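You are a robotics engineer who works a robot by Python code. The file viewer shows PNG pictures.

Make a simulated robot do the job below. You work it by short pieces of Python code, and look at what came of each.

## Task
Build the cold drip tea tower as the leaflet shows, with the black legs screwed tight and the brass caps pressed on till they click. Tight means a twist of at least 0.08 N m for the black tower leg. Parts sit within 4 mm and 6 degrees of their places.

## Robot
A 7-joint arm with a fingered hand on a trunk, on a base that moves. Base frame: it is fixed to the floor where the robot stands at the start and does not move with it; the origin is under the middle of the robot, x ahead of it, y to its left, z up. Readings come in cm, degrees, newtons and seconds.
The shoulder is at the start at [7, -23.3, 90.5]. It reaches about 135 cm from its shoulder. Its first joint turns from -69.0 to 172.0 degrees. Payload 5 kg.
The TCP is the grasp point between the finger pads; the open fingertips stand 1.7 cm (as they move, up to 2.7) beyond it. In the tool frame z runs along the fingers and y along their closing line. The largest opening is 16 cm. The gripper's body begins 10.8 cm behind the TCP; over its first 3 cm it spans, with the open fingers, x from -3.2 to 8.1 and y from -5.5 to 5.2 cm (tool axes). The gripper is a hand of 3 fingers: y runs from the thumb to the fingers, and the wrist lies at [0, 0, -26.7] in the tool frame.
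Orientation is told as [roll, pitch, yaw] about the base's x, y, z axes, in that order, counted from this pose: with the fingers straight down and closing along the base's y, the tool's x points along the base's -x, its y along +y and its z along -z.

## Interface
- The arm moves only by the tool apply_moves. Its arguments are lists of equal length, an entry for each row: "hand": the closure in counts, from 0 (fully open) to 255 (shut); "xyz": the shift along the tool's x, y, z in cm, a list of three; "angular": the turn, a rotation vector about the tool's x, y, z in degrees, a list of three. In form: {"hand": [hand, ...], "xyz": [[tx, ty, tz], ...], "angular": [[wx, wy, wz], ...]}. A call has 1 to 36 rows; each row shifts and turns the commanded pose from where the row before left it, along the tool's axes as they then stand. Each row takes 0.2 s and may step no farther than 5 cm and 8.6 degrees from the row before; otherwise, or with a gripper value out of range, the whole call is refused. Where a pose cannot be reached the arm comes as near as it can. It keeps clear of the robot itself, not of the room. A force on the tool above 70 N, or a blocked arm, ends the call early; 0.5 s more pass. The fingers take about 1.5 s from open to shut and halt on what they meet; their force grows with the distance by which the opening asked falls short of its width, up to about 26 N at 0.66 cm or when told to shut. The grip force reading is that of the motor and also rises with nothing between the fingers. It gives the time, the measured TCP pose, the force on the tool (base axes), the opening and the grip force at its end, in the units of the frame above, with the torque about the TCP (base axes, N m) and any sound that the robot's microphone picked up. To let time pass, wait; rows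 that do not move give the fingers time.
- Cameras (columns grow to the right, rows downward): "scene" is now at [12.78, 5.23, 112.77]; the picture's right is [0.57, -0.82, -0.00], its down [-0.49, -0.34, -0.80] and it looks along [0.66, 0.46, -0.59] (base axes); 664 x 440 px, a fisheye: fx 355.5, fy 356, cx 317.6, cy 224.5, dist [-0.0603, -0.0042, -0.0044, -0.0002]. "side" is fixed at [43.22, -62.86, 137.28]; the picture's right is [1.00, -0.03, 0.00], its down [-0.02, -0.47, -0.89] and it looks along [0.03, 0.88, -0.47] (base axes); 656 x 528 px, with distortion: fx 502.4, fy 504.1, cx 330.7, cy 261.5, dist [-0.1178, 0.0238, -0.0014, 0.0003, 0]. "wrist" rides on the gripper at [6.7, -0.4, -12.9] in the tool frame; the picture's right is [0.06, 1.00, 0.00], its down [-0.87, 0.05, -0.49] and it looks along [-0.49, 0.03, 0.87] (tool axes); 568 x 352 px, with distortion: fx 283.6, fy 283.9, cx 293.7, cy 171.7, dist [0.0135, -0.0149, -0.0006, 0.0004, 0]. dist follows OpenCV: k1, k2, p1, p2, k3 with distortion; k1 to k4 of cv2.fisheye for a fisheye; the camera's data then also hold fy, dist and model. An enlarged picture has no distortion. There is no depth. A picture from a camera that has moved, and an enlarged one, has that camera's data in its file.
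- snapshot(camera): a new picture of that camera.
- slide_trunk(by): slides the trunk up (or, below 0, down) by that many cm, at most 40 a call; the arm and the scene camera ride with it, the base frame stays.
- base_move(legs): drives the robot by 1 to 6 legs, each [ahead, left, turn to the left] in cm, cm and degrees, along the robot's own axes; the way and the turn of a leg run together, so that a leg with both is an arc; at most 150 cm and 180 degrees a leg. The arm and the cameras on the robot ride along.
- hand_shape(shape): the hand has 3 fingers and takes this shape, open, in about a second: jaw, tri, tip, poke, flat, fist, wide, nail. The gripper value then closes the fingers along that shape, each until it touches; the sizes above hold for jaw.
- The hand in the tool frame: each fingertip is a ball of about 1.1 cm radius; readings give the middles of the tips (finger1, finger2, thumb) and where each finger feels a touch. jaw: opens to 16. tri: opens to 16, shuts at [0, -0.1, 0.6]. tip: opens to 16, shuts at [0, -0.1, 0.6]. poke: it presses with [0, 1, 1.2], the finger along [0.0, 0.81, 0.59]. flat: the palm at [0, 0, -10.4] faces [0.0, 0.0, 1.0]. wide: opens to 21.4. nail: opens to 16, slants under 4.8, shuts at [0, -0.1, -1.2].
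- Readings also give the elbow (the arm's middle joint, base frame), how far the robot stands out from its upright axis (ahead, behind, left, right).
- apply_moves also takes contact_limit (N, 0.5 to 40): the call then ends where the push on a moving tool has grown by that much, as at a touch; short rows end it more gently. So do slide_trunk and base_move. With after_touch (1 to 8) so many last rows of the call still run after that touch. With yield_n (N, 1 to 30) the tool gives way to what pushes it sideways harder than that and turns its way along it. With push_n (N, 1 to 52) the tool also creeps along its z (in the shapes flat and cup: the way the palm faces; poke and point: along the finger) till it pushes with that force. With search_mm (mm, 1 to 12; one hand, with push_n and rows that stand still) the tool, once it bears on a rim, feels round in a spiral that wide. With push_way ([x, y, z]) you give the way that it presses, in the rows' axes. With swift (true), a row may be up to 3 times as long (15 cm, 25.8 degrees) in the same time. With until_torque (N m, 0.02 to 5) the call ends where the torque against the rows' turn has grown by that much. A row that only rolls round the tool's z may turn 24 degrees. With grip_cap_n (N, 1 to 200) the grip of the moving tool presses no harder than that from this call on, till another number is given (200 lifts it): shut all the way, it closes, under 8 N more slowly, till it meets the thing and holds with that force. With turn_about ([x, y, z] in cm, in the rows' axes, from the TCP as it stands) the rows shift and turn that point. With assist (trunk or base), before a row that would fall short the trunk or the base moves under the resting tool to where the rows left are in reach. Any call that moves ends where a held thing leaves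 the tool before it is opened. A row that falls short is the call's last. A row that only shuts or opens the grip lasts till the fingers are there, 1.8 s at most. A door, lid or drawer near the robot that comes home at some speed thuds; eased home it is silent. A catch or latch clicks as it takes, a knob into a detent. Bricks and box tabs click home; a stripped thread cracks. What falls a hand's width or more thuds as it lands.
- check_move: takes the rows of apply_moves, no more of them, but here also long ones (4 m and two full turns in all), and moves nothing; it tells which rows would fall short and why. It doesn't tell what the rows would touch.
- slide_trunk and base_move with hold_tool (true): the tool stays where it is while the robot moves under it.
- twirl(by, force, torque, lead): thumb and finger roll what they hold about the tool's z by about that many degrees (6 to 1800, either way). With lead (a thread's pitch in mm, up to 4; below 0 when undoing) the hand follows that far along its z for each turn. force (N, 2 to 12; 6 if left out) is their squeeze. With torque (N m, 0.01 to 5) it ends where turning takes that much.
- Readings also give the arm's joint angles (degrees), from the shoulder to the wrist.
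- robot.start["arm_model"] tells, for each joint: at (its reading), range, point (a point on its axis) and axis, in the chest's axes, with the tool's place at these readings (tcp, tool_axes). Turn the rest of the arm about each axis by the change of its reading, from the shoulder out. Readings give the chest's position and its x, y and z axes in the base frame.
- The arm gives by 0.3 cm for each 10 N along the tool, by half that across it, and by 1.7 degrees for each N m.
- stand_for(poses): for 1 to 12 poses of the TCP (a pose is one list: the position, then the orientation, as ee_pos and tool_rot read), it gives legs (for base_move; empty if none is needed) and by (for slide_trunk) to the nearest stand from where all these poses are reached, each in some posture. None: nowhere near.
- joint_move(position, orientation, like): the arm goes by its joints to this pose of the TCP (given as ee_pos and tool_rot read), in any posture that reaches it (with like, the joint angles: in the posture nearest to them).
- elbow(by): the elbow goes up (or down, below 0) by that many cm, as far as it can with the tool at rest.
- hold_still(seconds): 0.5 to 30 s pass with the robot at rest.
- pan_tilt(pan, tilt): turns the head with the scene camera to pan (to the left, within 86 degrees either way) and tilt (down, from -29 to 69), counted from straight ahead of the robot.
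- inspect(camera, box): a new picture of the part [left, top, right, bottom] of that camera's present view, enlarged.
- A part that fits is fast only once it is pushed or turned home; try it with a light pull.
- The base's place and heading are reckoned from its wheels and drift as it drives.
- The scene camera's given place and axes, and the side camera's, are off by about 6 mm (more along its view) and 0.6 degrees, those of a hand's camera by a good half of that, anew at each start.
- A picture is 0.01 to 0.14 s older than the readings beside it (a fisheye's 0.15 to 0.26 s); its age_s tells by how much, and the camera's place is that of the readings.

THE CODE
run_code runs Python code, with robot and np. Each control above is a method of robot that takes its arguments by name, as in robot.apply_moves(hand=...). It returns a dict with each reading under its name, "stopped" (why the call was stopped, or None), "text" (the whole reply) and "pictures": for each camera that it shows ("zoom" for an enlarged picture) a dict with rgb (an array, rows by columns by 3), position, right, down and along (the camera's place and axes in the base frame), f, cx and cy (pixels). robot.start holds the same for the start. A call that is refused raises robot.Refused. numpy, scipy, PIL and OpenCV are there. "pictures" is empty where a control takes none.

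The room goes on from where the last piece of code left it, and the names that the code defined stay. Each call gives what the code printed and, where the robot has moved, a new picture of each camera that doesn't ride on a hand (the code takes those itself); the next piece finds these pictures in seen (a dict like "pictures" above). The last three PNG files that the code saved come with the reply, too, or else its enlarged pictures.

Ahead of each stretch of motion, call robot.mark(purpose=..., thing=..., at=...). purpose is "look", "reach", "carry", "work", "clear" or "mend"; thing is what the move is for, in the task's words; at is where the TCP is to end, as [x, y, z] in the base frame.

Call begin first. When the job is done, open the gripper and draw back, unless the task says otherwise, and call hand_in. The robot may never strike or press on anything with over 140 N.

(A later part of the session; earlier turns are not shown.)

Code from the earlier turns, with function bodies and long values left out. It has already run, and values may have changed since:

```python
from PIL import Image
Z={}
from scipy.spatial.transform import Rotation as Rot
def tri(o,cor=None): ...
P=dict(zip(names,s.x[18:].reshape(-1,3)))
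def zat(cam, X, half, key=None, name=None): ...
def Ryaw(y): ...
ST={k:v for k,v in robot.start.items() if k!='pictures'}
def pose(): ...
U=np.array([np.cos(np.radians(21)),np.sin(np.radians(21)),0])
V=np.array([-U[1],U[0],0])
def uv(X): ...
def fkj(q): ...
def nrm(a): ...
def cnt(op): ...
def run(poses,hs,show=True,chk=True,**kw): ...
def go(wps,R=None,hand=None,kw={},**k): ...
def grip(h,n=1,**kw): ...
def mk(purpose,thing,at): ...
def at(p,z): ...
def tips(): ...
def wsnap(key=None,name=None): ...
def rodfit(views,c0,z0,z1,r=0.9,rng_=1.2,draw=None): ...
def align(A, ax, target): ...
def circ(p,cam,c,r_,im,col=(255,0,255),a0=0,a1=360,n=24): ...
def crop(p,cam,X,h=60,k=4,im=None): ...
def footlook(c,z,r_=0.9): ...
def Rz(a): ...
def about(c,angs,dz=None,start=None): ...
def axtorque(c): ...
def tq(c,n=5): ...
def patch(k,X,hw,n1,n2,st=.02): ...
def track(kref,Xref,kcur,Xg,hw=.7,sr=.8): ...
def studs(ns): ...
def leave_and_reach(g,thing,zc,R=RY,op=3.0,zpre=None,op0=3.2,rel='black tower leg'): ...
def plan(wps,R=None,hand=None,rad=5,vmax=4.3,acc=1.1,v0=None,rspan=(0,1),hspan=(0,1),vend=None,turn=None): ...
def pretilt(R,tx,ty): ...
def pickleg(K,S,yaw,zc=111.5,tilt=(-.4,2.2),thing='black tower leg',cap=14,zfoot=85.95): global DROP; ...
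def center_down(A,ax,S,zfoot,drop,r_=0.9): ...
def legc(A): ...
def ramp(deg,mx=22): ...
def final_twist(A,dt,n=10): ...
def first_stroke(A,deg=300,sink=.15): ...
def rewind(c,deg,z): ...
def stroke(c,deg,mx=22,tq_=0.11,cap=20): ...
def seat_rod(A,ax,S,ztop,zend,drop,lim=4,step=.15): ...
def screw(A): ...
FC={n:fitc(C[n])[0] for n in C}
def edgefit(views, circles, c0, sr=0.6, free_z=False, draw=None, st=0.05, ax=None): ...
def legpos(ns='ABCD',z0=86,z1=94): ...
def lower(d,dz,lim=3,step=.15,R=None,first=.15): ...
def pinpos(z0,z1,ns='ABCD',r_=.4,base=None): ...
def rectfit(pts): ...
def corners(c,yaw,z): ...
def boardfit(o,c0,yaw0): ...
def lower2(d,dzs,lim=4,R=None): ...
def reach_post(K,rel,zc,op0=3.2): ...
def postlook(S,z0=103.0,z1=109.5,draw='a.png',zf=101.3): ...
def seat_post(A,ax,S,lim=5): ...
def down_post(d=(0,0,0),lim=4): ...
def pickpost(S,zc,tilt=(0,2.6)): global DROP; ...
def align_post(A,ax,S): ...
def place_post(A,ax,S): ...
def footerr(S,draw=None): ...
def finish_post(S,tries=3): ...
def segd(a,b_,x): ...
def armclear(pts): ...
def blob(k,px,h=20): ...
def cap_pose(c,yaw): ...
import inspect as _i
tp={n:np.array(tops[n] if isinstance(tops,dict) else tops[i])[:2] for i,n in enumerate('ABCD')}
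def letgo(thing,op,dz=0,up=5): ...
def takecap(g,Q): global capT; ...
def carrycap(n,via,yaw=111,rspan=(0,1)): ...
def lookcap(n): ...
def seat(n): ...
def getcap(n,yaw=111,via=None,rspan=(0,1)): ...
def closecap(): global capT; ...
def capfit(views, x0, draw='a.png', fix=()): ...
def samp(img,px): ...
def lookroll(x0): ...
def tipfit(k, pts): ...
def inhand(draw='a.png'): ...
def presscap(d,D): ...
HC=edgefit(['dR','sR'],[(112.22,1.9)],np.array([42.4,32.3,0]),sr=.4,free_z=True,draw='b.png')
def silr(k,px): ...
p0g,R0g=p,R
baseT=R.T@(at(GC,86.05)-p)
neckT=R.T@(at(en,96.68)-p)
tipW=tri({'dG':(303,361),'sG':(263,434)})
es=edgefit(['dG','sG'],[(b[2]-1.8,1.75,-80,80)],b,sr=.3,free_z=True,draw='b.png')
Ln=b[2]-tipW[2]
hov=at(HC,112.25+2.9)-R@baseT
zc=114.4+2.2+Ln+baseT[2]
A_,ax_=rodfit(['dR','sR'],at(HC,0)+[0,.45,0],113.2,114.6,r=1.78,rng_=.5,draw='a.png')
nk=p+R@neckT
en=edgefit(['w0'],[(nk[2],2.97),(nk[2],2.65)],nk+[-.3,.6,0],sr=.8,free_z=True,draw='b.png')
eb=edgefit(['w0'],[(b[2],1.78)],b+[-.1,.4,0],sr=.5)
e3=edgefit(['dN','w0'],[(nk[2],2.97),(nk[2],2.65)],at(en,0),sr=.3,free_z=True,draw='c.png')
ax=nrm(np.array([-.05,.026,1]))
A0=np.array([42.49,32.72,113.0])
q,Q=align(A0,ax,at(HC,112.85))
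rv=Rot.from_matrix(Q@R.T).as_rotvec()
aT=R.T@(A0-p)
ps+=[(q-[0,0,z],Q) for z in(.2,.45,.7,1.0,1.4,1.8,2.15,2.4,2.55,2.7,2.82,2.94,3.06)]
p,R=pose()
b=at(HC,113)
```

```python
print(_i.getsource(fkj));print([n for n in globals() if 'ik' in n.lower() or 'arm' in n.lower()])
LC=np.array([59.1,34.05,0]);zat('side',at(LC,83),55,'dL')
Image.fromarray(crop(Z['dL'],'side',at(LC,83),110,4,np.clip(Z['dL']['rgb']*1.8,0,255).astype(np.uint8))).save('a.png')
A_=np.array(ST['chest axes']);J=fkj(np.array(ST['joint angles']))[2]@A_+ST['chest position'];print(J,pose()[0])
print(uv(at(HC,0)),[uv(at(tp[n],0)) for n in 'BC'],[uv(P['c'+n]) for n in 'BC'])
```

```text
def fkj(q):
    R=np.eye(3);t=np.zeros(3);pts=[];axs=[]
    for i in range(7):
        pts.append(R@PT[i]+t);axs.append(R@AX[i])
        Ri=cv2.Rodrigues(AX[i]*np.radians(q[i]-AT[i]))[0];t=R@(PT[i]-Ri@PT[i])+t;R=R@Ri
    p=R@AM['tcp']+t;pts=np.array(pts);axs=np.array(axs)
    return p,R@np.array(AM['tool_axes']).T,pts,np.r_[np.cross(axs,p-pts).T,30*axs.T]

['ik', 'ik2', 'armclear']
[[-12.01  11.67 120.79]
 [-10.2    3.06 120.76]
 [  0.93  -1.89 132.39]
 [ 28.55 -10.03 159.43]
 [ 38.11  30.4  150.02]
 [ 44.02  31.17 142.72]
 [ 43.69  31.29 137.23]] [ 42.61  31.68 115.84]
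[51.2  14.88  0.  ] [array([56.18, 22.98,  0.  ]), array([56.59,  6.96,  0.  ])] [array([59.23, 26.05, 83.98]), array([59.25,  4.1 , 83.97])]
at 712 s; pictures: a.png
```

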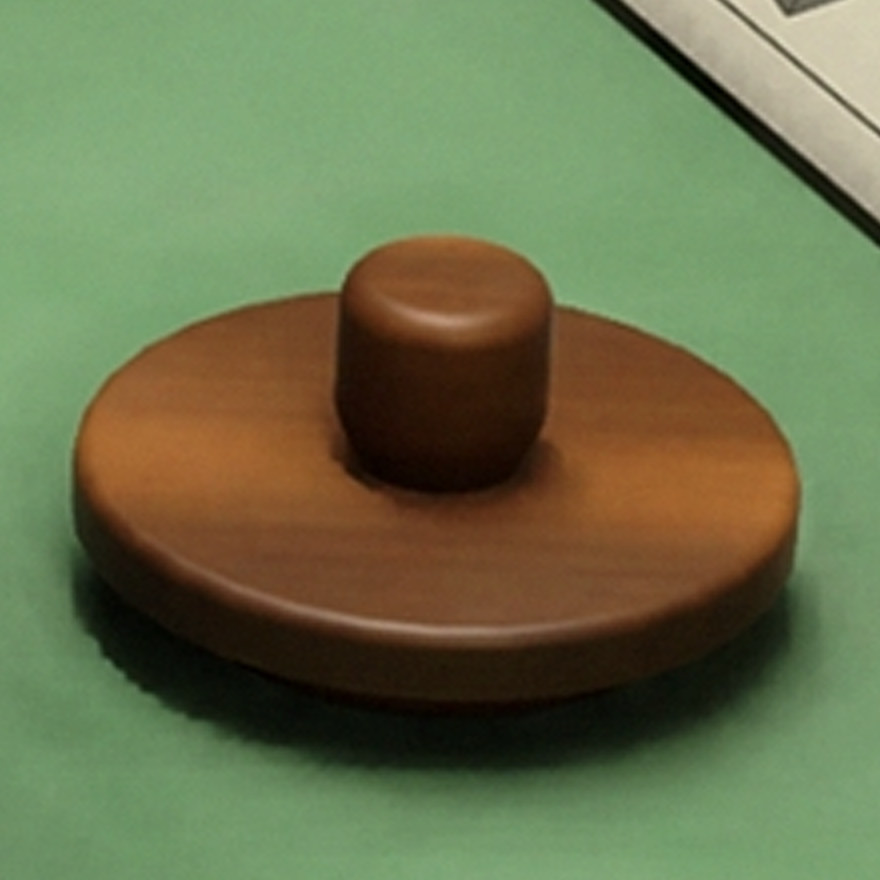

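```python
def predict(poses,q=None):
    A_=np.array(ST['chest axes']);c0=np.array(ST['chest position']);q=np.array(ST['joint angles'],float) if q is None else q;out=[]
    for p_,R_ in poses:
        pt=A_@(p_-c0);Rt=A_@R_
        for it in range(8):
            pp,RR,pts,Jc=fkj(q);e=np.r_[pt-pp,30*Rot.from_matrix(Rt@RR.T).as_rotvec()]
            q=q+np.degrees(Jc.T@np.linalg.solve(Jc@Jc.T+.5*np.eye(6),e))
        out.append((q.copy(),fkj(q)[2]@A_+c0))
    return out
U3=at(np.array(U)[:2],0);V3=at(np.array(V)[:2],0)
Ql=pretilt(Ryaw(111),0,1.8);gl=at(LC,84.05)-Ql@np.array([0,.4,.55])
p,R=pose()
wl=[at(p,126.8),at(p+10*U3-2*V3,126.8),at(gl+2*U3,115),at(gl+2*U3,96),gl+[0,0,6],gl+[0,0,2.8]]
poses,hs=plan(wl,Ql,None,rad=4,vmax=3.2,acc=.8,rspan=(.1,.5))
obst=[at(HC,122.9),at(HC,117),at(tp['C'],114),at(tp['B'],114),np.array([52.7,25.8,112])]
for (p_,R_),(q,J) in zip(poses,predict(poses)):
    print(uv(p_).round(1),q.round(0),'J4',uv(J[4]).round(0),'el',uv(J[3]).round(0),[round(min(segd(J[i],J[i+1],x) for i in(2,3,4,5)),1) for x in obst])
```

```text
[ 51.1  14.3 116.4] [ 140.   25. -119.  111.  -67.   43.  -16.] J4 [ 47.  15. 150.] el [ 23. -20. 160.] [np.float64(14.8), np.float64(20.6), np.float64(24.8), np.float64(25.7), np.float64(27.6)]
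[ 51.1  14.3 117.8] [ 141.   25. -119.  110.  -68.   44.  -17.] J4 [ 46.  15. 152.] el [ 22. -19. 160.] [np.float64(16.1), np.float64(22.0), np.float64(26.1), np.float64(27.0), np.float64(28.8)]
[ 51.1  14.3 119.8] [ 142.   24. -119.  109.  -69.   46.  -18.] J4 [ 46.  15. 153.] el [ 22. -19. 161.] [np.float64(18.1), np.float64(24.0), np.float64(28.1), np.float64(28.9), np.float64(30.7)]
[ 51.1  14.3 122.6] [ 144.   24. -119.  107.  -70.   49.  -20.] J4 [ 46.  15. 156.] el [ 20. -18. 162.] [np.float64(20.9), np.float64(26.8), np.float64(30.8), np.float64(31.5), np.float64(33.4)]
[ 51.9  14.2 125.6] [ 146.   22. -120.  104.  -72.   51.  -23.] J4 [ 47.  16. 159.] el [ 20. -17. 164.] [np.float64(23.9), np.float64(29.8), np.float64(33.5), np.float64(34.2), np.float64(36.1)]
[ 54.6  13.6 126.8] [ 146.   20. -122.   99.  -73.   52.  -28.] J4 [ 49.  16. 160.] el [ 20. -15. 164.] [np.float64(25.5), np.float64(31.3), np.float64(34.5), np.float64(35.4), np.float64(36.9)]
[ 57.6  13.  126.8] [ 145.   18. -124.   95.  -74.   53.  -31.] J4 [ 53.  16. 159.] el [ 22. -13. 164.] [np.float64(26.2), np.float64(31.9), np.float64(34.4), np.float64(35.6), np.float64(36.7)]
[ 60.5  12.4 126.1] [ 144.   16. -126.   91.  -74.   53.  -34.] J4 [ 56.  16. 159.] el [ 23. -11. 164.] [np.float64(26.5), np.float64(32.0), np.float64(34.0), np.float64(35.4), np.float64(36.0)]
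[ 62.9  12.  124.3] [ 142.   15. -128.   89.  -73.   52.  -35.] J4 [ 58.  16. 157.] el [ 25. -11. 163.] [np.float64(26.0), np.float64(31.2), np.float64(32.6), np.float64(34.2), np.float64(34.4)]
[ 64.8  11.6 121.8] [ 140.   14. -128.   88.  -72.   50.  -35.] J4 [ 60.  15. 155.] el [ 27. -10. 161.] [np.float64(24.9), np.float64(29.9), np.float64(30.6), np.float64(32.5), np.float64(32.4)]
[ 66.6  11.2 119.3] [ 138.   14. -129.   86.  -71.   49.  -35.] J4 [ 62.  15. 152.] el [ 28. -10. 160.] [np.float64(24.1), np.float64(28.7), np.float64(28.9), np.float64(31.0), np.float64(30.4)]
[ 68.3  10.9 116.8] [ 135.   13. -130.   85.  -69.   47.  -35.] J4 [ 64.  15. 150.] el [ 30. -10. 158.] [np.float64(23.7), np.float64(27.8), np.float64(27.3), np.float64(29.7), np.float64(28.6)]
[ 69.4  10.7 114. ] [ 133.   13. -130.   85.  -68.   46.  -34.] J4 [ 65.  14. 147.] el [ 31. -10. 157.] [np.float64(22.9), np.float64(26.5), np.float64(25.3), np.float64(28.1), np.float64(26.5)]
[ 69.8  10.6 110.9] [ 131.   14. -130.   86.  -67.   43.  -33.] J4 [ 65.  14. 145.] el [ 33. -11. 155.] [np.float64(21.7), np.float64(24.8), np.float64(23.1), np.float64(26.1), np.float64(24.0)]
[ 69.8  10.6 107.8] [ 129.   14. -130.   87.  -65.   41.  -32.] J4 [ 66.  14. 142.] el [ 33. -11. 154.] [np.float64(20.6), np.float64(23.1), np.float64(20.7), np.float64(24.1), np.float64(21.5)]
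[ 69.8  10.6 104.7] [ 127.   15. -130.   88.  -64.   38.  -30.] J4 [ 66.  14. 139.] el [ 34. -12. 152.] [np.float64(19.9), np.float64(21.6), np.float64(18.6), np.float64(22.3), np.float64(19.1)]
[ 69.8  10.6 101.6] [ 125.   15. -130.   89.  -63.   36.  -29.] J4 [ 66.  13. 136.] el [ 35. -12. 151.] [np.float64(19.2), np.float64(20.6), np.float64(16.8), np.float64(20.8), np.float64(17.0)]
[69.8 10.6 98.6] [ 124.   15. -130.   89.  -61.   34.  -28.] J4 [ 66.  13. 133.] el [ 36. -13. 149.] [np.float64(17.4), np.float64(19.9), np.float64(15.4), np.float64(19.7), np.float64(15.2)]
[69.4 10.6 95.5] [ 122.   15. -130.   90.  -60.   32.  -27.] J4 [ 66.  13. 130.] el [ 37. -13. 147.] [np.float64(15.7), np.float64(19.3), np.float64(14.2), np.float64(18.8), np.float64(13.6)]
[68.6 10.6 92.8] [ 120.   16. -130.   92.  -59.   29.  -26.] J4 [ 66.  13. 128.] el [ 38. -14. 146.] [np.float64(14.1), np.float64(17.8), np.float64(13.2), np.float64(18.0), np.float64(12.3)]
[68.1 10.6 90.6] [ 119.   16. -131.   93.  -58.   27.  -25.] J4 [ 65.  12. 126.] el [ 38. -14. 145.] [np.float64(13.1), np.float64(16.3), np.float64(12.7), np.float64(17.5), np.float64(11.6)]
[67.9 10.6 88.9] [ 118.   16. -131.   93.  -57.   26.  -25.] J4 [ 65.  12. 124.] el [ 38. -14. 144.] [np.float64(12.6), np.float64(15.4), np.float64(12.5), np.float64(16.8), np.float64(11.5)]
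[67.8 10.6 87.9] [ 117.   16. -131.   93.  -57.   26.  -25.] J4 [ 65.  12. 123.] el [ 39. -14. 143.] [np.float64(12.4), np.float64(14.9), np.float64(12.2), np.float64(16.4), np.float64(11.5)]
[67.8 10.6 87.4] [ 117.   16. -131.   93.  -57.   25.  -25.] J4 [ 65.  12. 123.] el [ 39. -14. 143.] [np.float64(12.4), np.float64(14.7), np.float64(12.0), np.float64(16.2), np.float64(11.5)]
at 712 s; pictures: none, as the robot has not moved
```

```python
p,R=pose();mk('clear','globe',at(p,126.8))
r=run([(p,R)]*3,[cnt(11.5),cnt(13.4),cnt(13.4)],chk=False)
mk('reach','wooden lid',gl)
p,R=pose()
wl=[at(HC+[0,-.2,0],121),at(HC,127),at(p+10*U3-2*V3,126.8),at(gl+2*U3,115),at(gl+2*U3,97),gl+[0,0,7]+.5*U3]
poses,hs=plan(wl,Ql,None,rad=3.5,vmax=3.2,acc=.8,rspan=(.02,.3))
hs=[];top=False
for p_,_ in poses:
    du=uv(p_)[0]-51.2
    op=13.4 if (p_[2]<121 and du<2) else (np.interp(p_[2],[121,125.5],[13.4,10]) if du<1.5 else np.interp(du,[1.5,8],[9,3.2]))
    hs.append(cnt(op))
print([(round(uv(a)[0],1),round(a[2],1),h) for (a,_),h in zip(poses,hs)])
r=run(poses,hs)
obs=lambda:print('clear',armclear([at(HC,122.9),at(HC,117),at(tp['C'],114),np.array([52.7,25.8,112])]))
obs();wsnap('w0','w.png');zat('wrist',at(LC,83.5),75,'wR')
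e=edgefit(['wR'],[(82.65,3.4)],LC,sr=.5,free_z=True,draw='a.png');print(e)
```

```text
clock: 714.1 | ee_pos: [42.63, 31.61, 115.84] | tool_rot: [2.7, -2.4, 111.1] | force: [0.7, -0.2, 0.0] | mean force: [0.0, 0.12, -0.18] | ft_torque: [-0.01, -0.01, 0.0] | opening: 13.24 | finger_force: 0.0 | fingertips: [[1.57, 7.67, 0.65], [-1.53, 7.72, 0.68], [-0.01, -7.92, 0.5]] | joint angles: [139.8, 25.0, -118.7, 111.6, -66.9, 42.4, -15.5] | elbow: [27.98, -10.01, 159.69] | joints allow a turn about the tool's z of: [190.0, -160.0] | robot x, y, heading: [-22.33, 24.6, 11.7] | stops so far: 1
[(np.float64(51.1), np.float64(116.4), 41), (np.float64(51.1), np.float64(117.7), 41), (np.float64(51.1), np.float64(119.8), 41), (np.float64(51.2), np.float64(122.6), 60), (np.float64(51.5), np.float64(125.6), 96), (np.float64(54.0), np.float64(126.9), 130), (np.float64(57.0), np.float64(126.9), 172), (np.float64(59.9), np.float64(126.5), 204), (np.float64(62.4), np.float64(124.9), 204), (np.float64(64.3), np.float64(122.5), 204), (np.float64(66.1), np.float64(120.1), 204), (np.float64(67.9), np.float64(117.6), 204), (np.float64(69.3), np.float64(114.9), 204), (np.float64(69.8), np.float64(111.9), 204), (np.float64(69.8), np.float64(108.8), 204), (np.float64(69.8), np.float64(105.8), 204), (np.float64(69.8), np.float64(102.7), 204), (np.float64(69.8), np.float64(99.6), 204), (np.float64(69.5), np.float64(96.8), 204), (np.float64(69.1), np.float64(94.7), 204), (np.float64(68.7), np.float64(93.1), 204), (np.float64(68.4), np.float64(92.0), 204), (np.float64(68.3), np.float64(91.6), 204)]
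clock: 719.3 | ee_pos: [59.88, 34.41, 91.67] | tool_rot: [1.9, 0.2, 111.3] | force: [-0.1, 0.1, -0.4] | ft_torque: [0.03, 0.01, 0.01] | opening: 3.13 | finger_force: 0.0 | fingertips: [[1.47, 2.6, 0.67], [-1.53, 2.7, 0.68], [-0.01, -2.88, 0.5]] | joint angles: [117.8, 17.4, -126.9, 92.3, -62.3, 26.7, -27.2] | elbow: [40.49, -0.32, 144.12] | joints allow a turn about the tool's z of: [200.0, -150.0] | robot x, y, heading: [-22.34, 24.6, 11.7] | stops so far: 1
clear [np.float64(13.7), np.float64(17.1), np.float64(13.7), np.float64(13.6)]
[59.11 34.07  0.04]
at 719 s; pictures: scene, side, w.png, a.png
```

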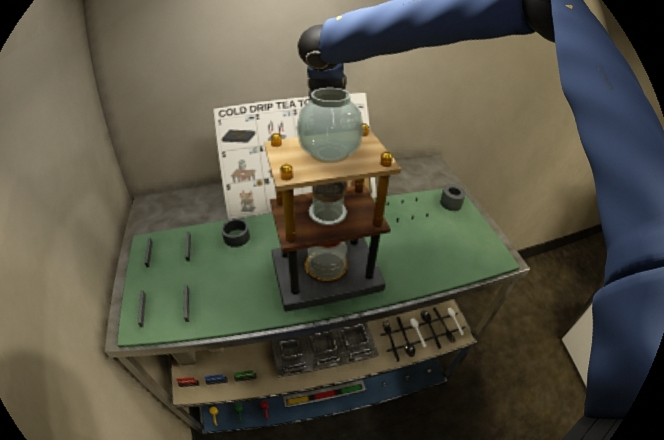

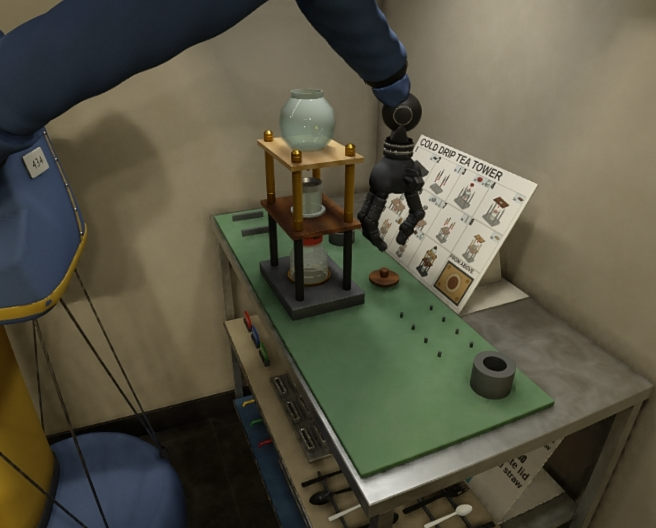

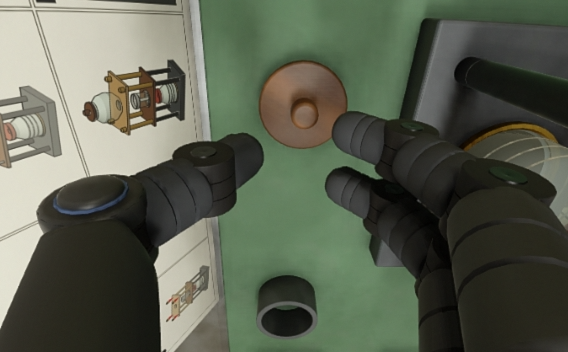

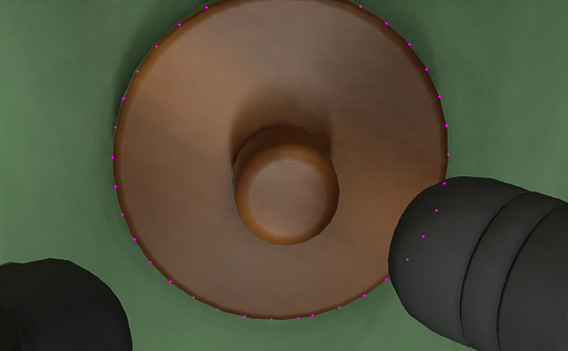

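```python
LC=at(e,0);gl=at(LC,84.07)-Ql@np.array([0,.42,.55]);print(gl)
r=go([gl+[0,0,3],gl+[0,0,1.2]],Ql,cnt(2.3),rad=2,vmax=2.2,vend=.6,hspan=(0,.6))
p,R=pose();obs();D=p[2]-gl[2]
r=lower2((gl-p)[:2],[.35,D-.5,D-.3,D-.15,D],lim=2.5)
r=grip(255,2,grip_cap_n=7)
p,R=pose();print([None if t is None else p+R@np.array(t) for t in ST['touch']]);obs()
zat('side',at(LC,84),55,'dL');Image.fromarray(crop(Z['dL'],'side',at(LC,84),130,3,np.clip(Z['dL']['rgb']*1.8,0,255).astype(np.uint8))).save('b.png')
zat('wrist',at(LC,83.5),110,'wR');e=edgefit(['wR'],[(82.65,3.4)],LC,sr=.4,free_z=True,draw='a.png');print(e)
```

```text
[59.52 34.23 84.61]
clock: 720.8 | ee_pos: [59.65, 34.34, 85.82] | tool_rot: [1.6, -0.2, 110.7] | force: [0.1, 0.1, -0.8] | ft_torque: [-0.01, -0.01, -0.02] | opening: 2.27 | finger_force: 0.1 | fingertips: [[1.53, 2.2, 0.67], [-1.49, 2.19, 0.74], [0.04, -2.24, 0.46]] | joint angles: [114.1, 17.7, -127.9, 93.1, -59.3, 22.5, -25.4] | elbow: [41.84, -0.21, 140.76] | joints allow a turn about the tool's z of: [200.0, -150.0] | robot x, y, heading: [-22.33, 24.6, 11.7] | stops so far: 1
clear [np.float64(12.4), np.float64(14.3), np.float64(11.3), np.float64(11.2)]
clock: 722.3 | ee_pos: [59.5, 34.17, 84.66] | tool_rot: [1.6, -0.2, 110.7] | force: [0.3, 0.1, 1.1] | ft_torque: [-0.02, -0.03, -0.01] | opening: 2.3 | finger_force: 0.1 | fingertips: [[1.53, 2.2, 0.67], [-1.54, 2.21, 0.69], [0.04, -2.24, 0.46]] | touch: [-, -, [0.49, -2.63, 1.83]] | joint angles: [111.4, 18.9, -124.9, 92.7, -62.0, 20.0, -26.7] | elbow: [42.35, -1.15, 138.49] | joints allow a turn about the tool's z of: [200.0, -150.0] | robot x, y, heading: [-22.33, 24.6, 11.7] | stops so far: 1
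clock: 723.5 | ee_pos: [59.5, 34.19, 84.63] | tool_rot: [1.6, -0.2, 110.7] | force: [1.7, 0.4, 1.0] | mean force: [-0.19, -0.04, 1.21] | ft_torque: [0.0, 0.0, 0.01] | opening: 0.92 | finger_force: 7.0 | fingertips: [[1.47, 1.46, 0.64], [-1.46, 1.34, 0.65], [-0.09, -1.64, 0.46]] | touch: [[0.84, 0.92, 0.65], [-0.87, 0.86, 0.61], [-0.03, -0.79, 0.65]] | joint angles: [111.4, 18.9, -124.9, 92.7, -62.0, 20.0, -26.7] | elbow: [42.35, -1.15, 138.49] | joints allow a turn about the tool's z of: [200.0, -150.0] | robot x, y, heading: [-22.33, 24.6, 11.7] | stops so far: 1
[array([58.92, 33.07, 84.  ]), array([58.37, 34.7 , 84.05]), array([60.21, 34.49, 83.96])]
clear [np.float64(12.8), np.float64(14.2), np.float64(10.5), np.float64(10.9)]
[59.43 34.13  0.02]
at 724 s; pictures: scene, side, b.png, a.png
```

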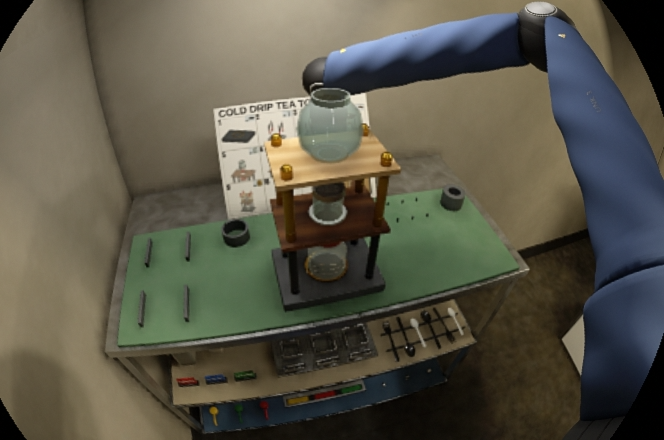

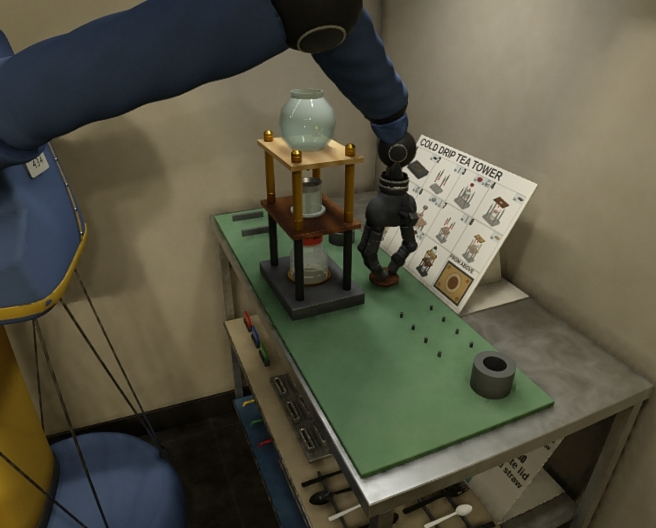

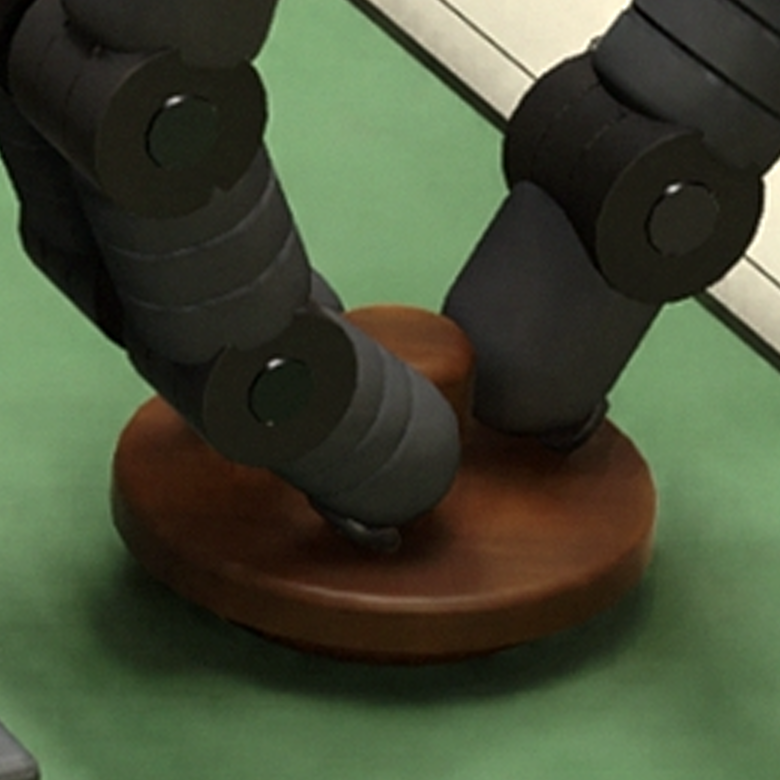

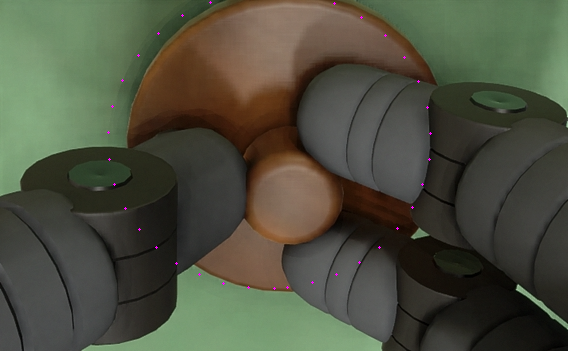

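```python
p,R=pose();lidT=R.T@(at(LC+[.03,0,0],81.4)-p);print(lidT)
nk=at(HC,122.88);zat('side',nk,55,'dN');zat('scene',nk,55,'sN')
NK=edgefit(['dN','sN'],[(122.88,2.97),(122.88,2.65)],nk,sr=.3,free_z=True,draw='c.png');print('neck',NK)
hov=at(NK,122.88+NK[2]+.8)-R@lidT;print(hov)
mk('carry','wooden lid',hov-[0,0,1.4])
r=go([p+[0,0,5]+.5*U3,at(p+2*U3,97),at(p+2*U3,117),at(hov+9*U3-1.5*V3,128.6),at(hov,128.6),hov],R,rad=4,vmax=3.3,acc=.7)
p,R=pose();lb=p+R@lidT;print(lb)
zat('side',lb,55,'dR','d.png');zat('scene',lb,55,'sR','s.png')
```

```text
[-0.    0.28  3.24]
neck [42.55 32.14  0.01]
[ 42.91  32.26 126.92]
clock: 728.4 | ee_pos: [42.81, 32.28, 126.87] | tool_rot: [1.5, 0.2, 110.7] | force: [-0.6, 0.2, -0.6] | ft_torque: [0.01, 0.0, -0.04] | opening: 0.87 | finger_force: 6.7 | fingertips: [[1.47, 1.46, 0.64], [-1.46, 1.34, 0.65], [-0.09, -1.64, 0.46]] | touch: [[0.78, 0.94, 0.65], [-0.81, 0.75, 0.6], [0.01, -0.62, 0.48]] | joint angles: [149.0, 20.0, -121.4, 104.2, -71.4, 52.1, -22.3] | elbow: [21.36, -6.86, 166.06] | joints allow a turn about the tool's z of: [190.0, -160.0] | robot x, y, heading: [-22.34, 24.6, 11.7] | stops so far: 1
[ 42.47  32.14 123.64]
at 728 s; pictures: scene, side, c.png, d.png, s.png
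```

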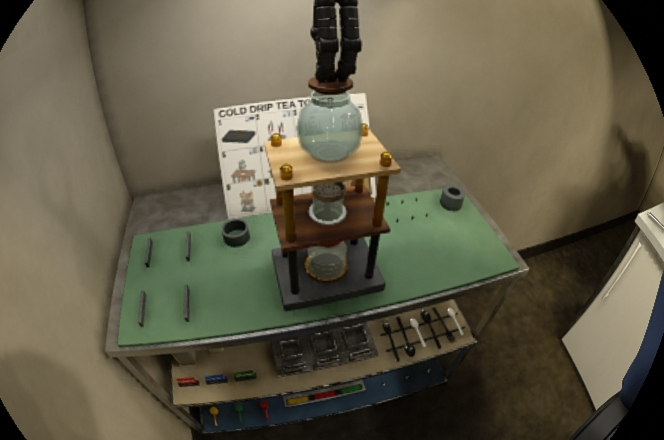

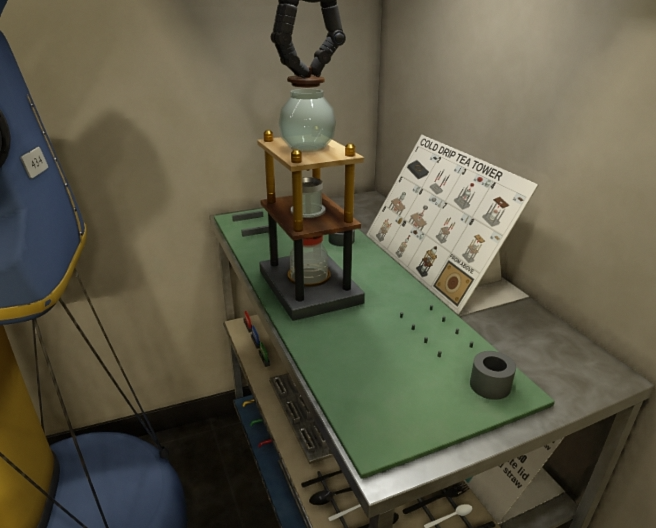

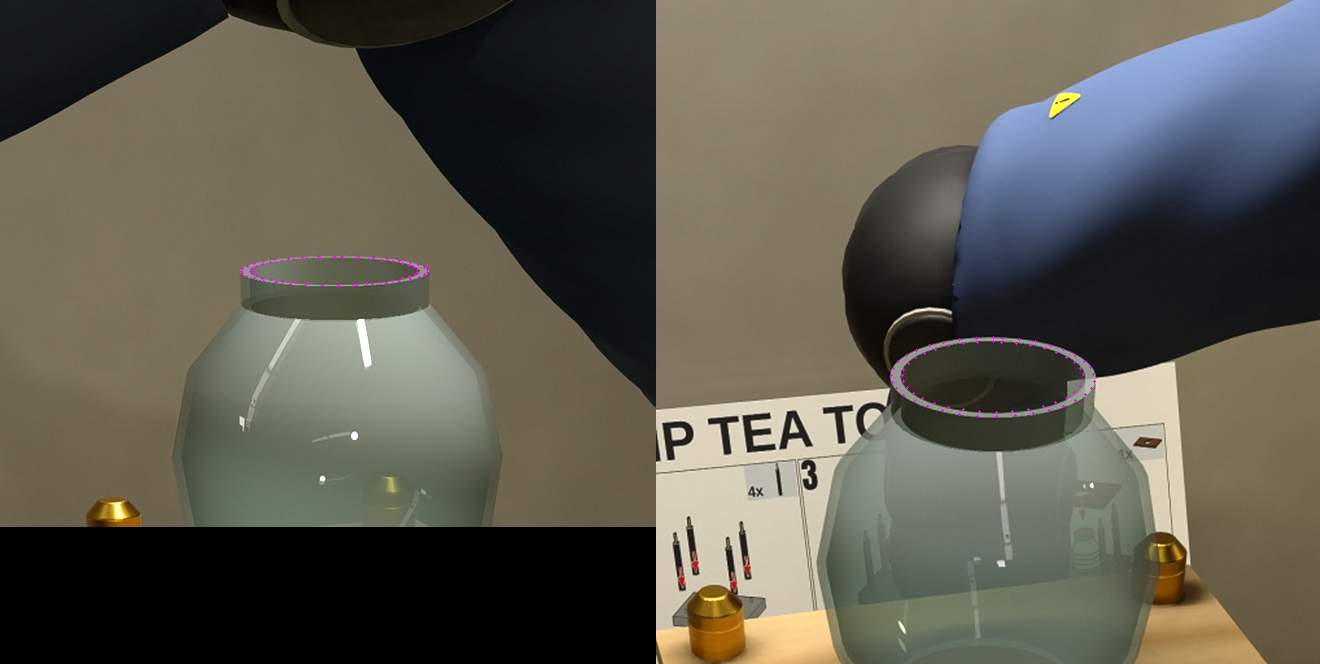

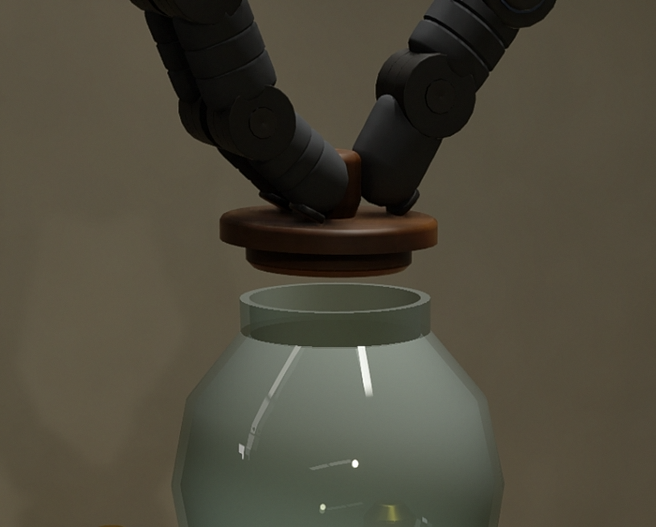

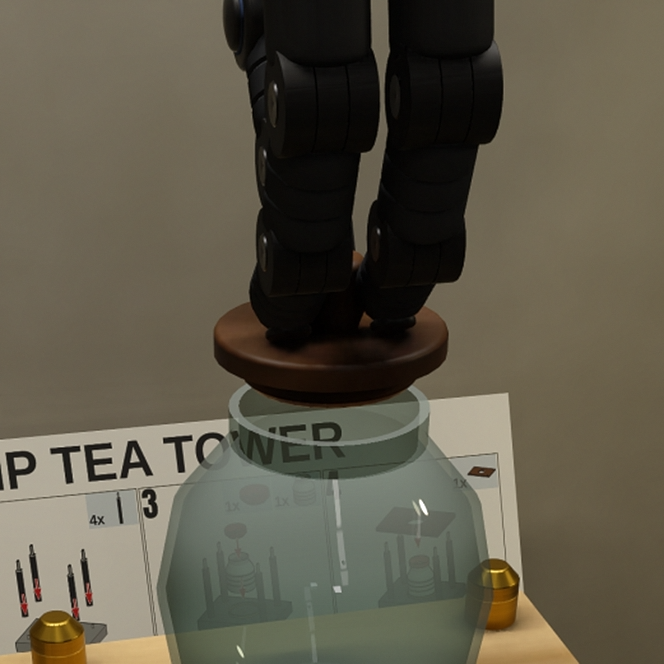

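```python
r=lower2([.2,.04],[.25,.6,.9,1.1,1.3,1.48,1.62,1.74,1.84,1.94,2.04],lim=3)
p,R=pose();lb=p+R@lidT;print(lb)
zat('side',lb,55,'dR','d.png');zat('scene',lb,55,'sR','s.png')
```

```text
clock: 731.0 | ee_pos: [43.17, 32.27, 125.17] | tool_rot: [1.5, 0.2, 110.7] | force: [0.7, -0.4, 0.9] | ft_torque: [-0.01, 0.02, -0.01] | opening: 0.86 | finger_force: 6.6 | fingertips: [[1.47, 1.46, 0.64], [-1.47, 1.47, 0.54], [0.0, -1.51, 0.42]] | touch: [[0.75, 0.94, 0.53], [-0.8, 0.9, 0.71], [0.02, -0.67, 0.63]] | joint angles: [147.6, 20.5, -121.2, 105.1, -70.7, 50.5, -21.2] | elbow: [22.68, -6.72, 165.17] | joints allow a turn about the tool's z of: [190.0, -160.0] | robot x, y, heading: [-22.34, 24.6, 11.7] | stops so far: 1 | stopped in row 11: the force on the tool changed by as much as was asked; the commanded pose now lies on the row's line, as far along as the tool got
[ 42.83  32.13 121.94]
at 731 s; pictures: scene, side, d.png, s.png
```

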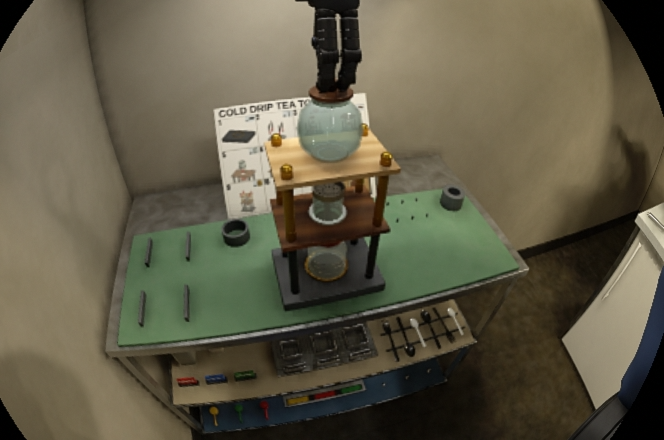

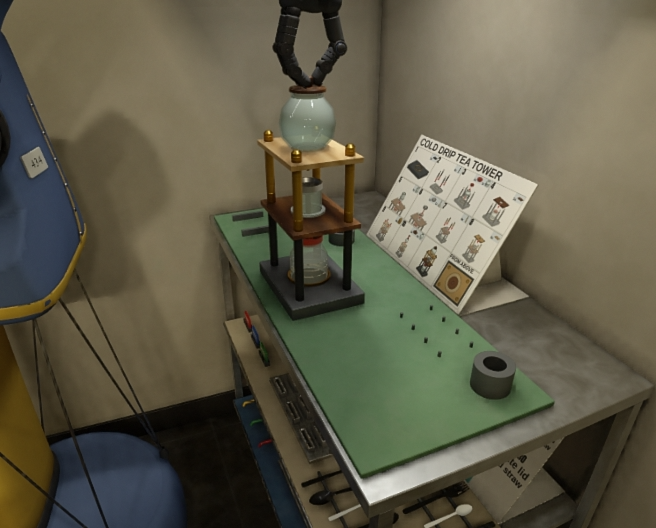

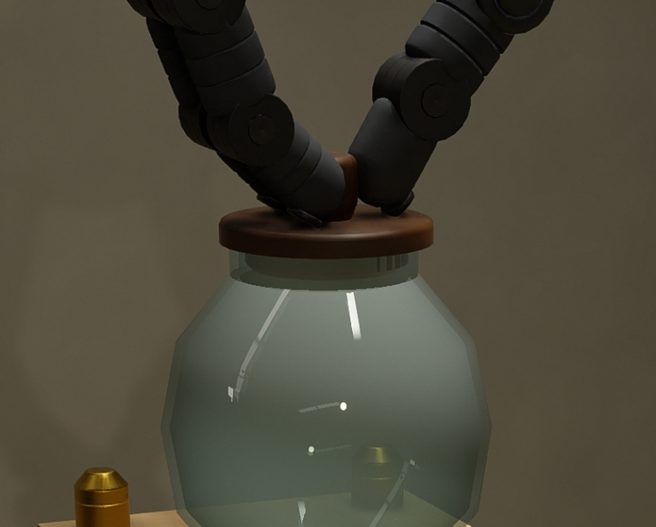

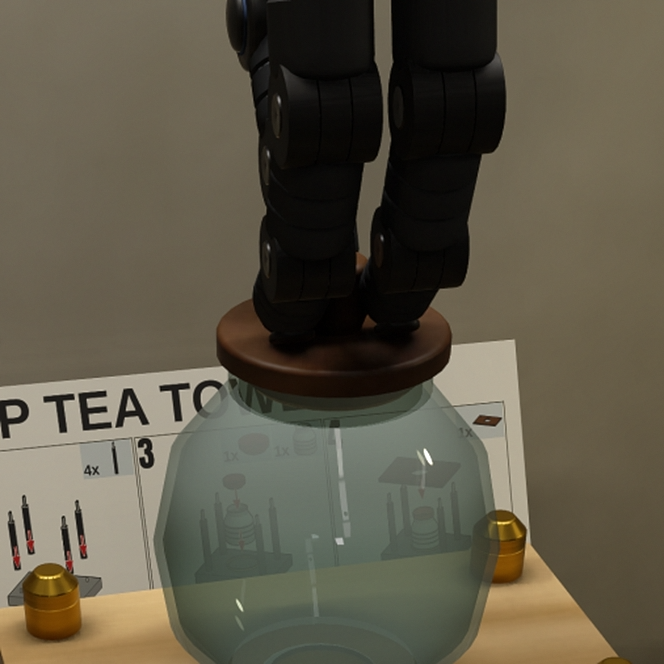

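```python
p,R=pose();end=at(p-7*U3-20*V3,129)
mk('clear','wooden lid',end)
r=run([(p+[0,0,.1],R),(p+[0,0,.2],R)],[cnt(3.4)]*2,chk=False)
p,R=pose()
r=go([at(p,130),end],Ryaw(111),cnt(8),rad=3,vmax=3.2,acc=.8,hspan=(.15,.8))
zat('side',at(HC,118),85,'dA','d.png');zat('side',at(HC,95),110,'dB','e.png');zat('scene',at(HC,105),110,'sA','s.png')
```

```text
clock: 732.9 | ee_pos: [43.03, 32.34, 125.3] | tool_rot: [1.5, 0.2, 110.7] | force: [-0.9, 0.4, 0.2] | ft_torque: [0.0, 0.02, -0.01] | opening: 3.38 | finger_force: 0.0 | fingertips: [[1.52, 2.72, 0.58], [-1.51, 2.84, 0.72], [-0.02, -2.81, 0.51]] | joint angles: [147.7, 20.4, -121.1, 105.0, -70.8, 50.6, -21.3] | elbow: [22.49, -7.0, 165.17] | joints allow a turn about the tool's z of: [190.0, -160.0] | robot x, y, heading: [-22.33, 24.6, 11.7] | stops so far: 1
clock: 735.7 | ee_pos: [43.94, 11.09, 128.88] | tool_rot: [0.3, -0.5, 110.7] | force: [0.2, 0.5, -0.2] | ft_torque: [0.02, 0.01, 0.01] | opening: 7.88 | finger_force: 0.2 | fingertips: [[1.48, 4.98, 0.7], [-1.44, 5.0, 0.66], [-0.07, -5.14, 0.54]] | joint angles: [159.1, 35.4, -133.1, 110.2, -79.0, 50.4, -40.7] | elbow: [14.77, -22.46, 164.4] | joints allow a turn about the tool's z of: [210.0, -130.0] | robot x, y, heading: [-22.33, 24.6, 11.7] | stops so far: 1
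at 736 s; pictures: scene, side, d.png, e.png, s.png
```

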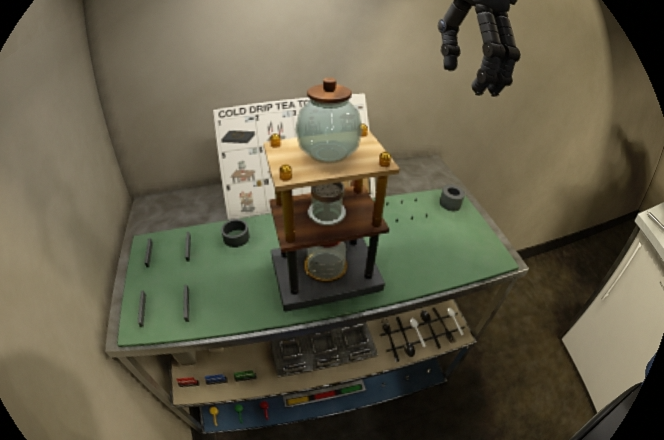

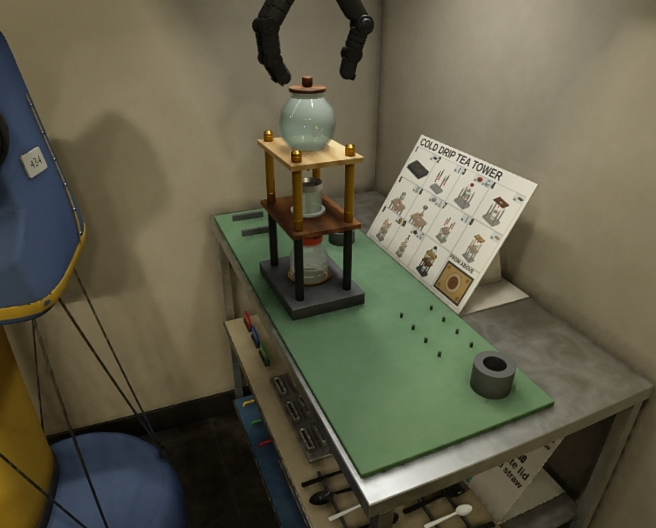

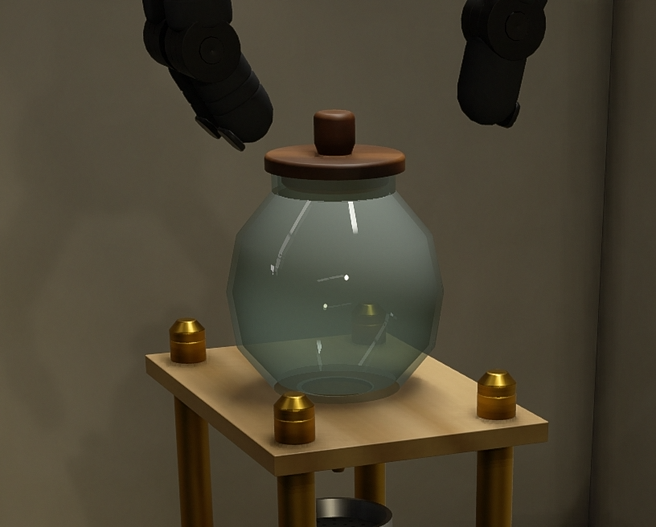

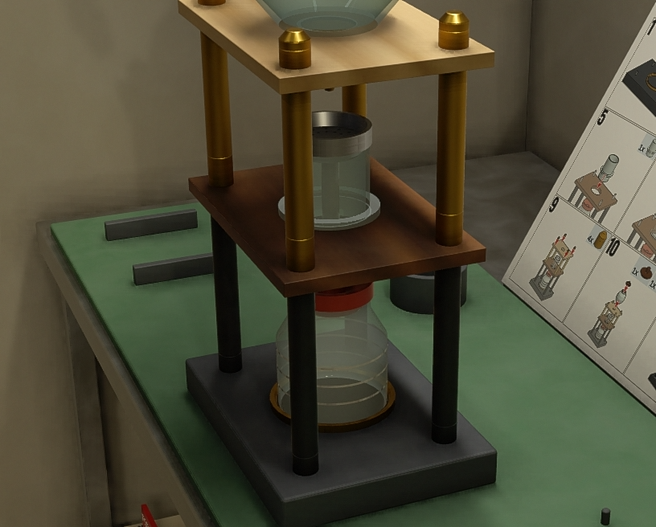

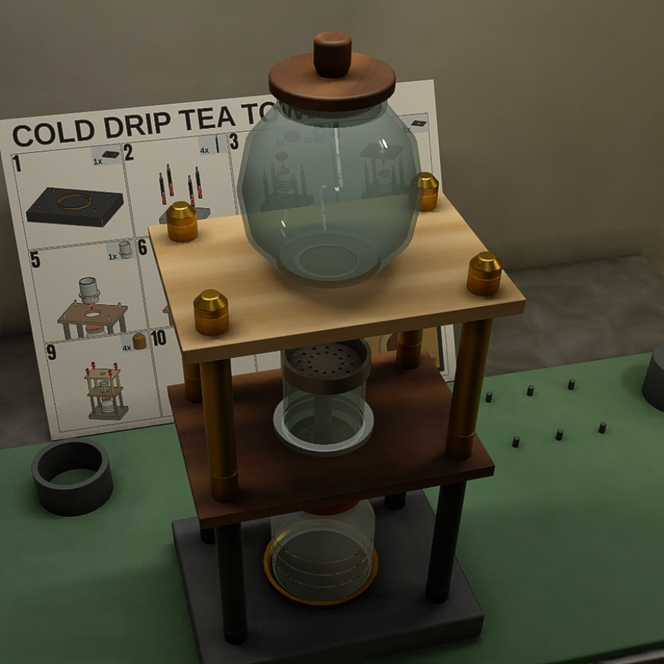

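```python
C0=np.mean([P['s'+n] for n in 'ABCD'],0);print('base centre',C0)
def both(c,h=55): zat('side',c,h,'dR');zat('scene',c,h,'sR')
for n in 'ABCD':
    both(at(tp[n],113));e=edgefit(['dR','sR'],[(114.37,.45),(113.82,.95,-90,90),(113.3,.95,-80,80)],at(tp[n],0),sr=.3,free_z=True);print('cap',n,(e-at(P['s'+n],0)).round(2))
both(at(HC,122));e=edgefit(['dR','sR'],[(123.6,3.38),(122.95,3.38,-80,80)],at(NK,0),sr=.3,free_z=True,draw='a.png');print('lid',(e-at(C0,0)).round(2))
A_,ax_=rodfit(['dR','sR'],at(NK,0),121.95,122.6,r=2.97,rng_=.3);print('globe neck',(A_-C0)[:2].round(2))
both(at(C0,102));A_,ax_=rodfit(['dR','sR'],at(C0,0),100,103.5,r=2.95,rng_=.4,draw='b.png');print('glass',(A_-C0)[:2].round(2),ax_)
print(FC)
both(at(C0,89),60);Image.fromarray(np.concatenate([np.pad(np.clip(Z[k]['rgb']*1.6,0,255).astype(np.uint8),((0,664-Z[k]['rgb'].shape[0]),(0,0),(0,0))) for k in('dR','sR')],1)).save('c.png')
```

```text
base centre [42.45 32.22 85.35]
cap A [0.05 0.03 0.05]
cap B [0.11 0.05 0.03]
cap C [ 0.07 -0.06  0.04]
cap D [ 0.1  -0.04  0.02]
lid [ 0.22 -0.05 -0.06]
globe neck [0.09 0.02]
glass [-0.17 -0.18] [0.01 0.01 1.  ]
{'glass_top': array([50.76, 55.78, 89.82,  2.81]), 'flange': array([50.74, 55.8 , 85.17,  3.51]), 'holder_bot': array([50.66, 55.81, 81.62,  3.42]), 'filter': array([40.98, 50.86, 82.08,  2.4 ]), 'car_top': array([57.01, 44.96, 90.23,  2.81]), 'car_bot': array([57.  , 45.05, 81.59,  4.04]), 'lid': array([59.11, 34.02, 82.74,  3.4 ]), 'globe_top': array([72.61, -0.88, 96.64,  2.97]), 'gh_bot': array([72.68, -0.79, 81.46,  3.38]), 'gh_top': array([72.61, -0.72, 86.09,  3.15]), 'g_inner': array([72.6 , -0.78, 85.99,  1.89]), 'sieve': array([63.25, -4.47, 83.24,  2.96]), 'funnel': array([48.98,  2.9 , 83.34,  3.  ]), 'ring': array([42.71, 32.29, 84.71,  4.62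])}
at 736 s; pictures: a.png, b.png, c.png
```

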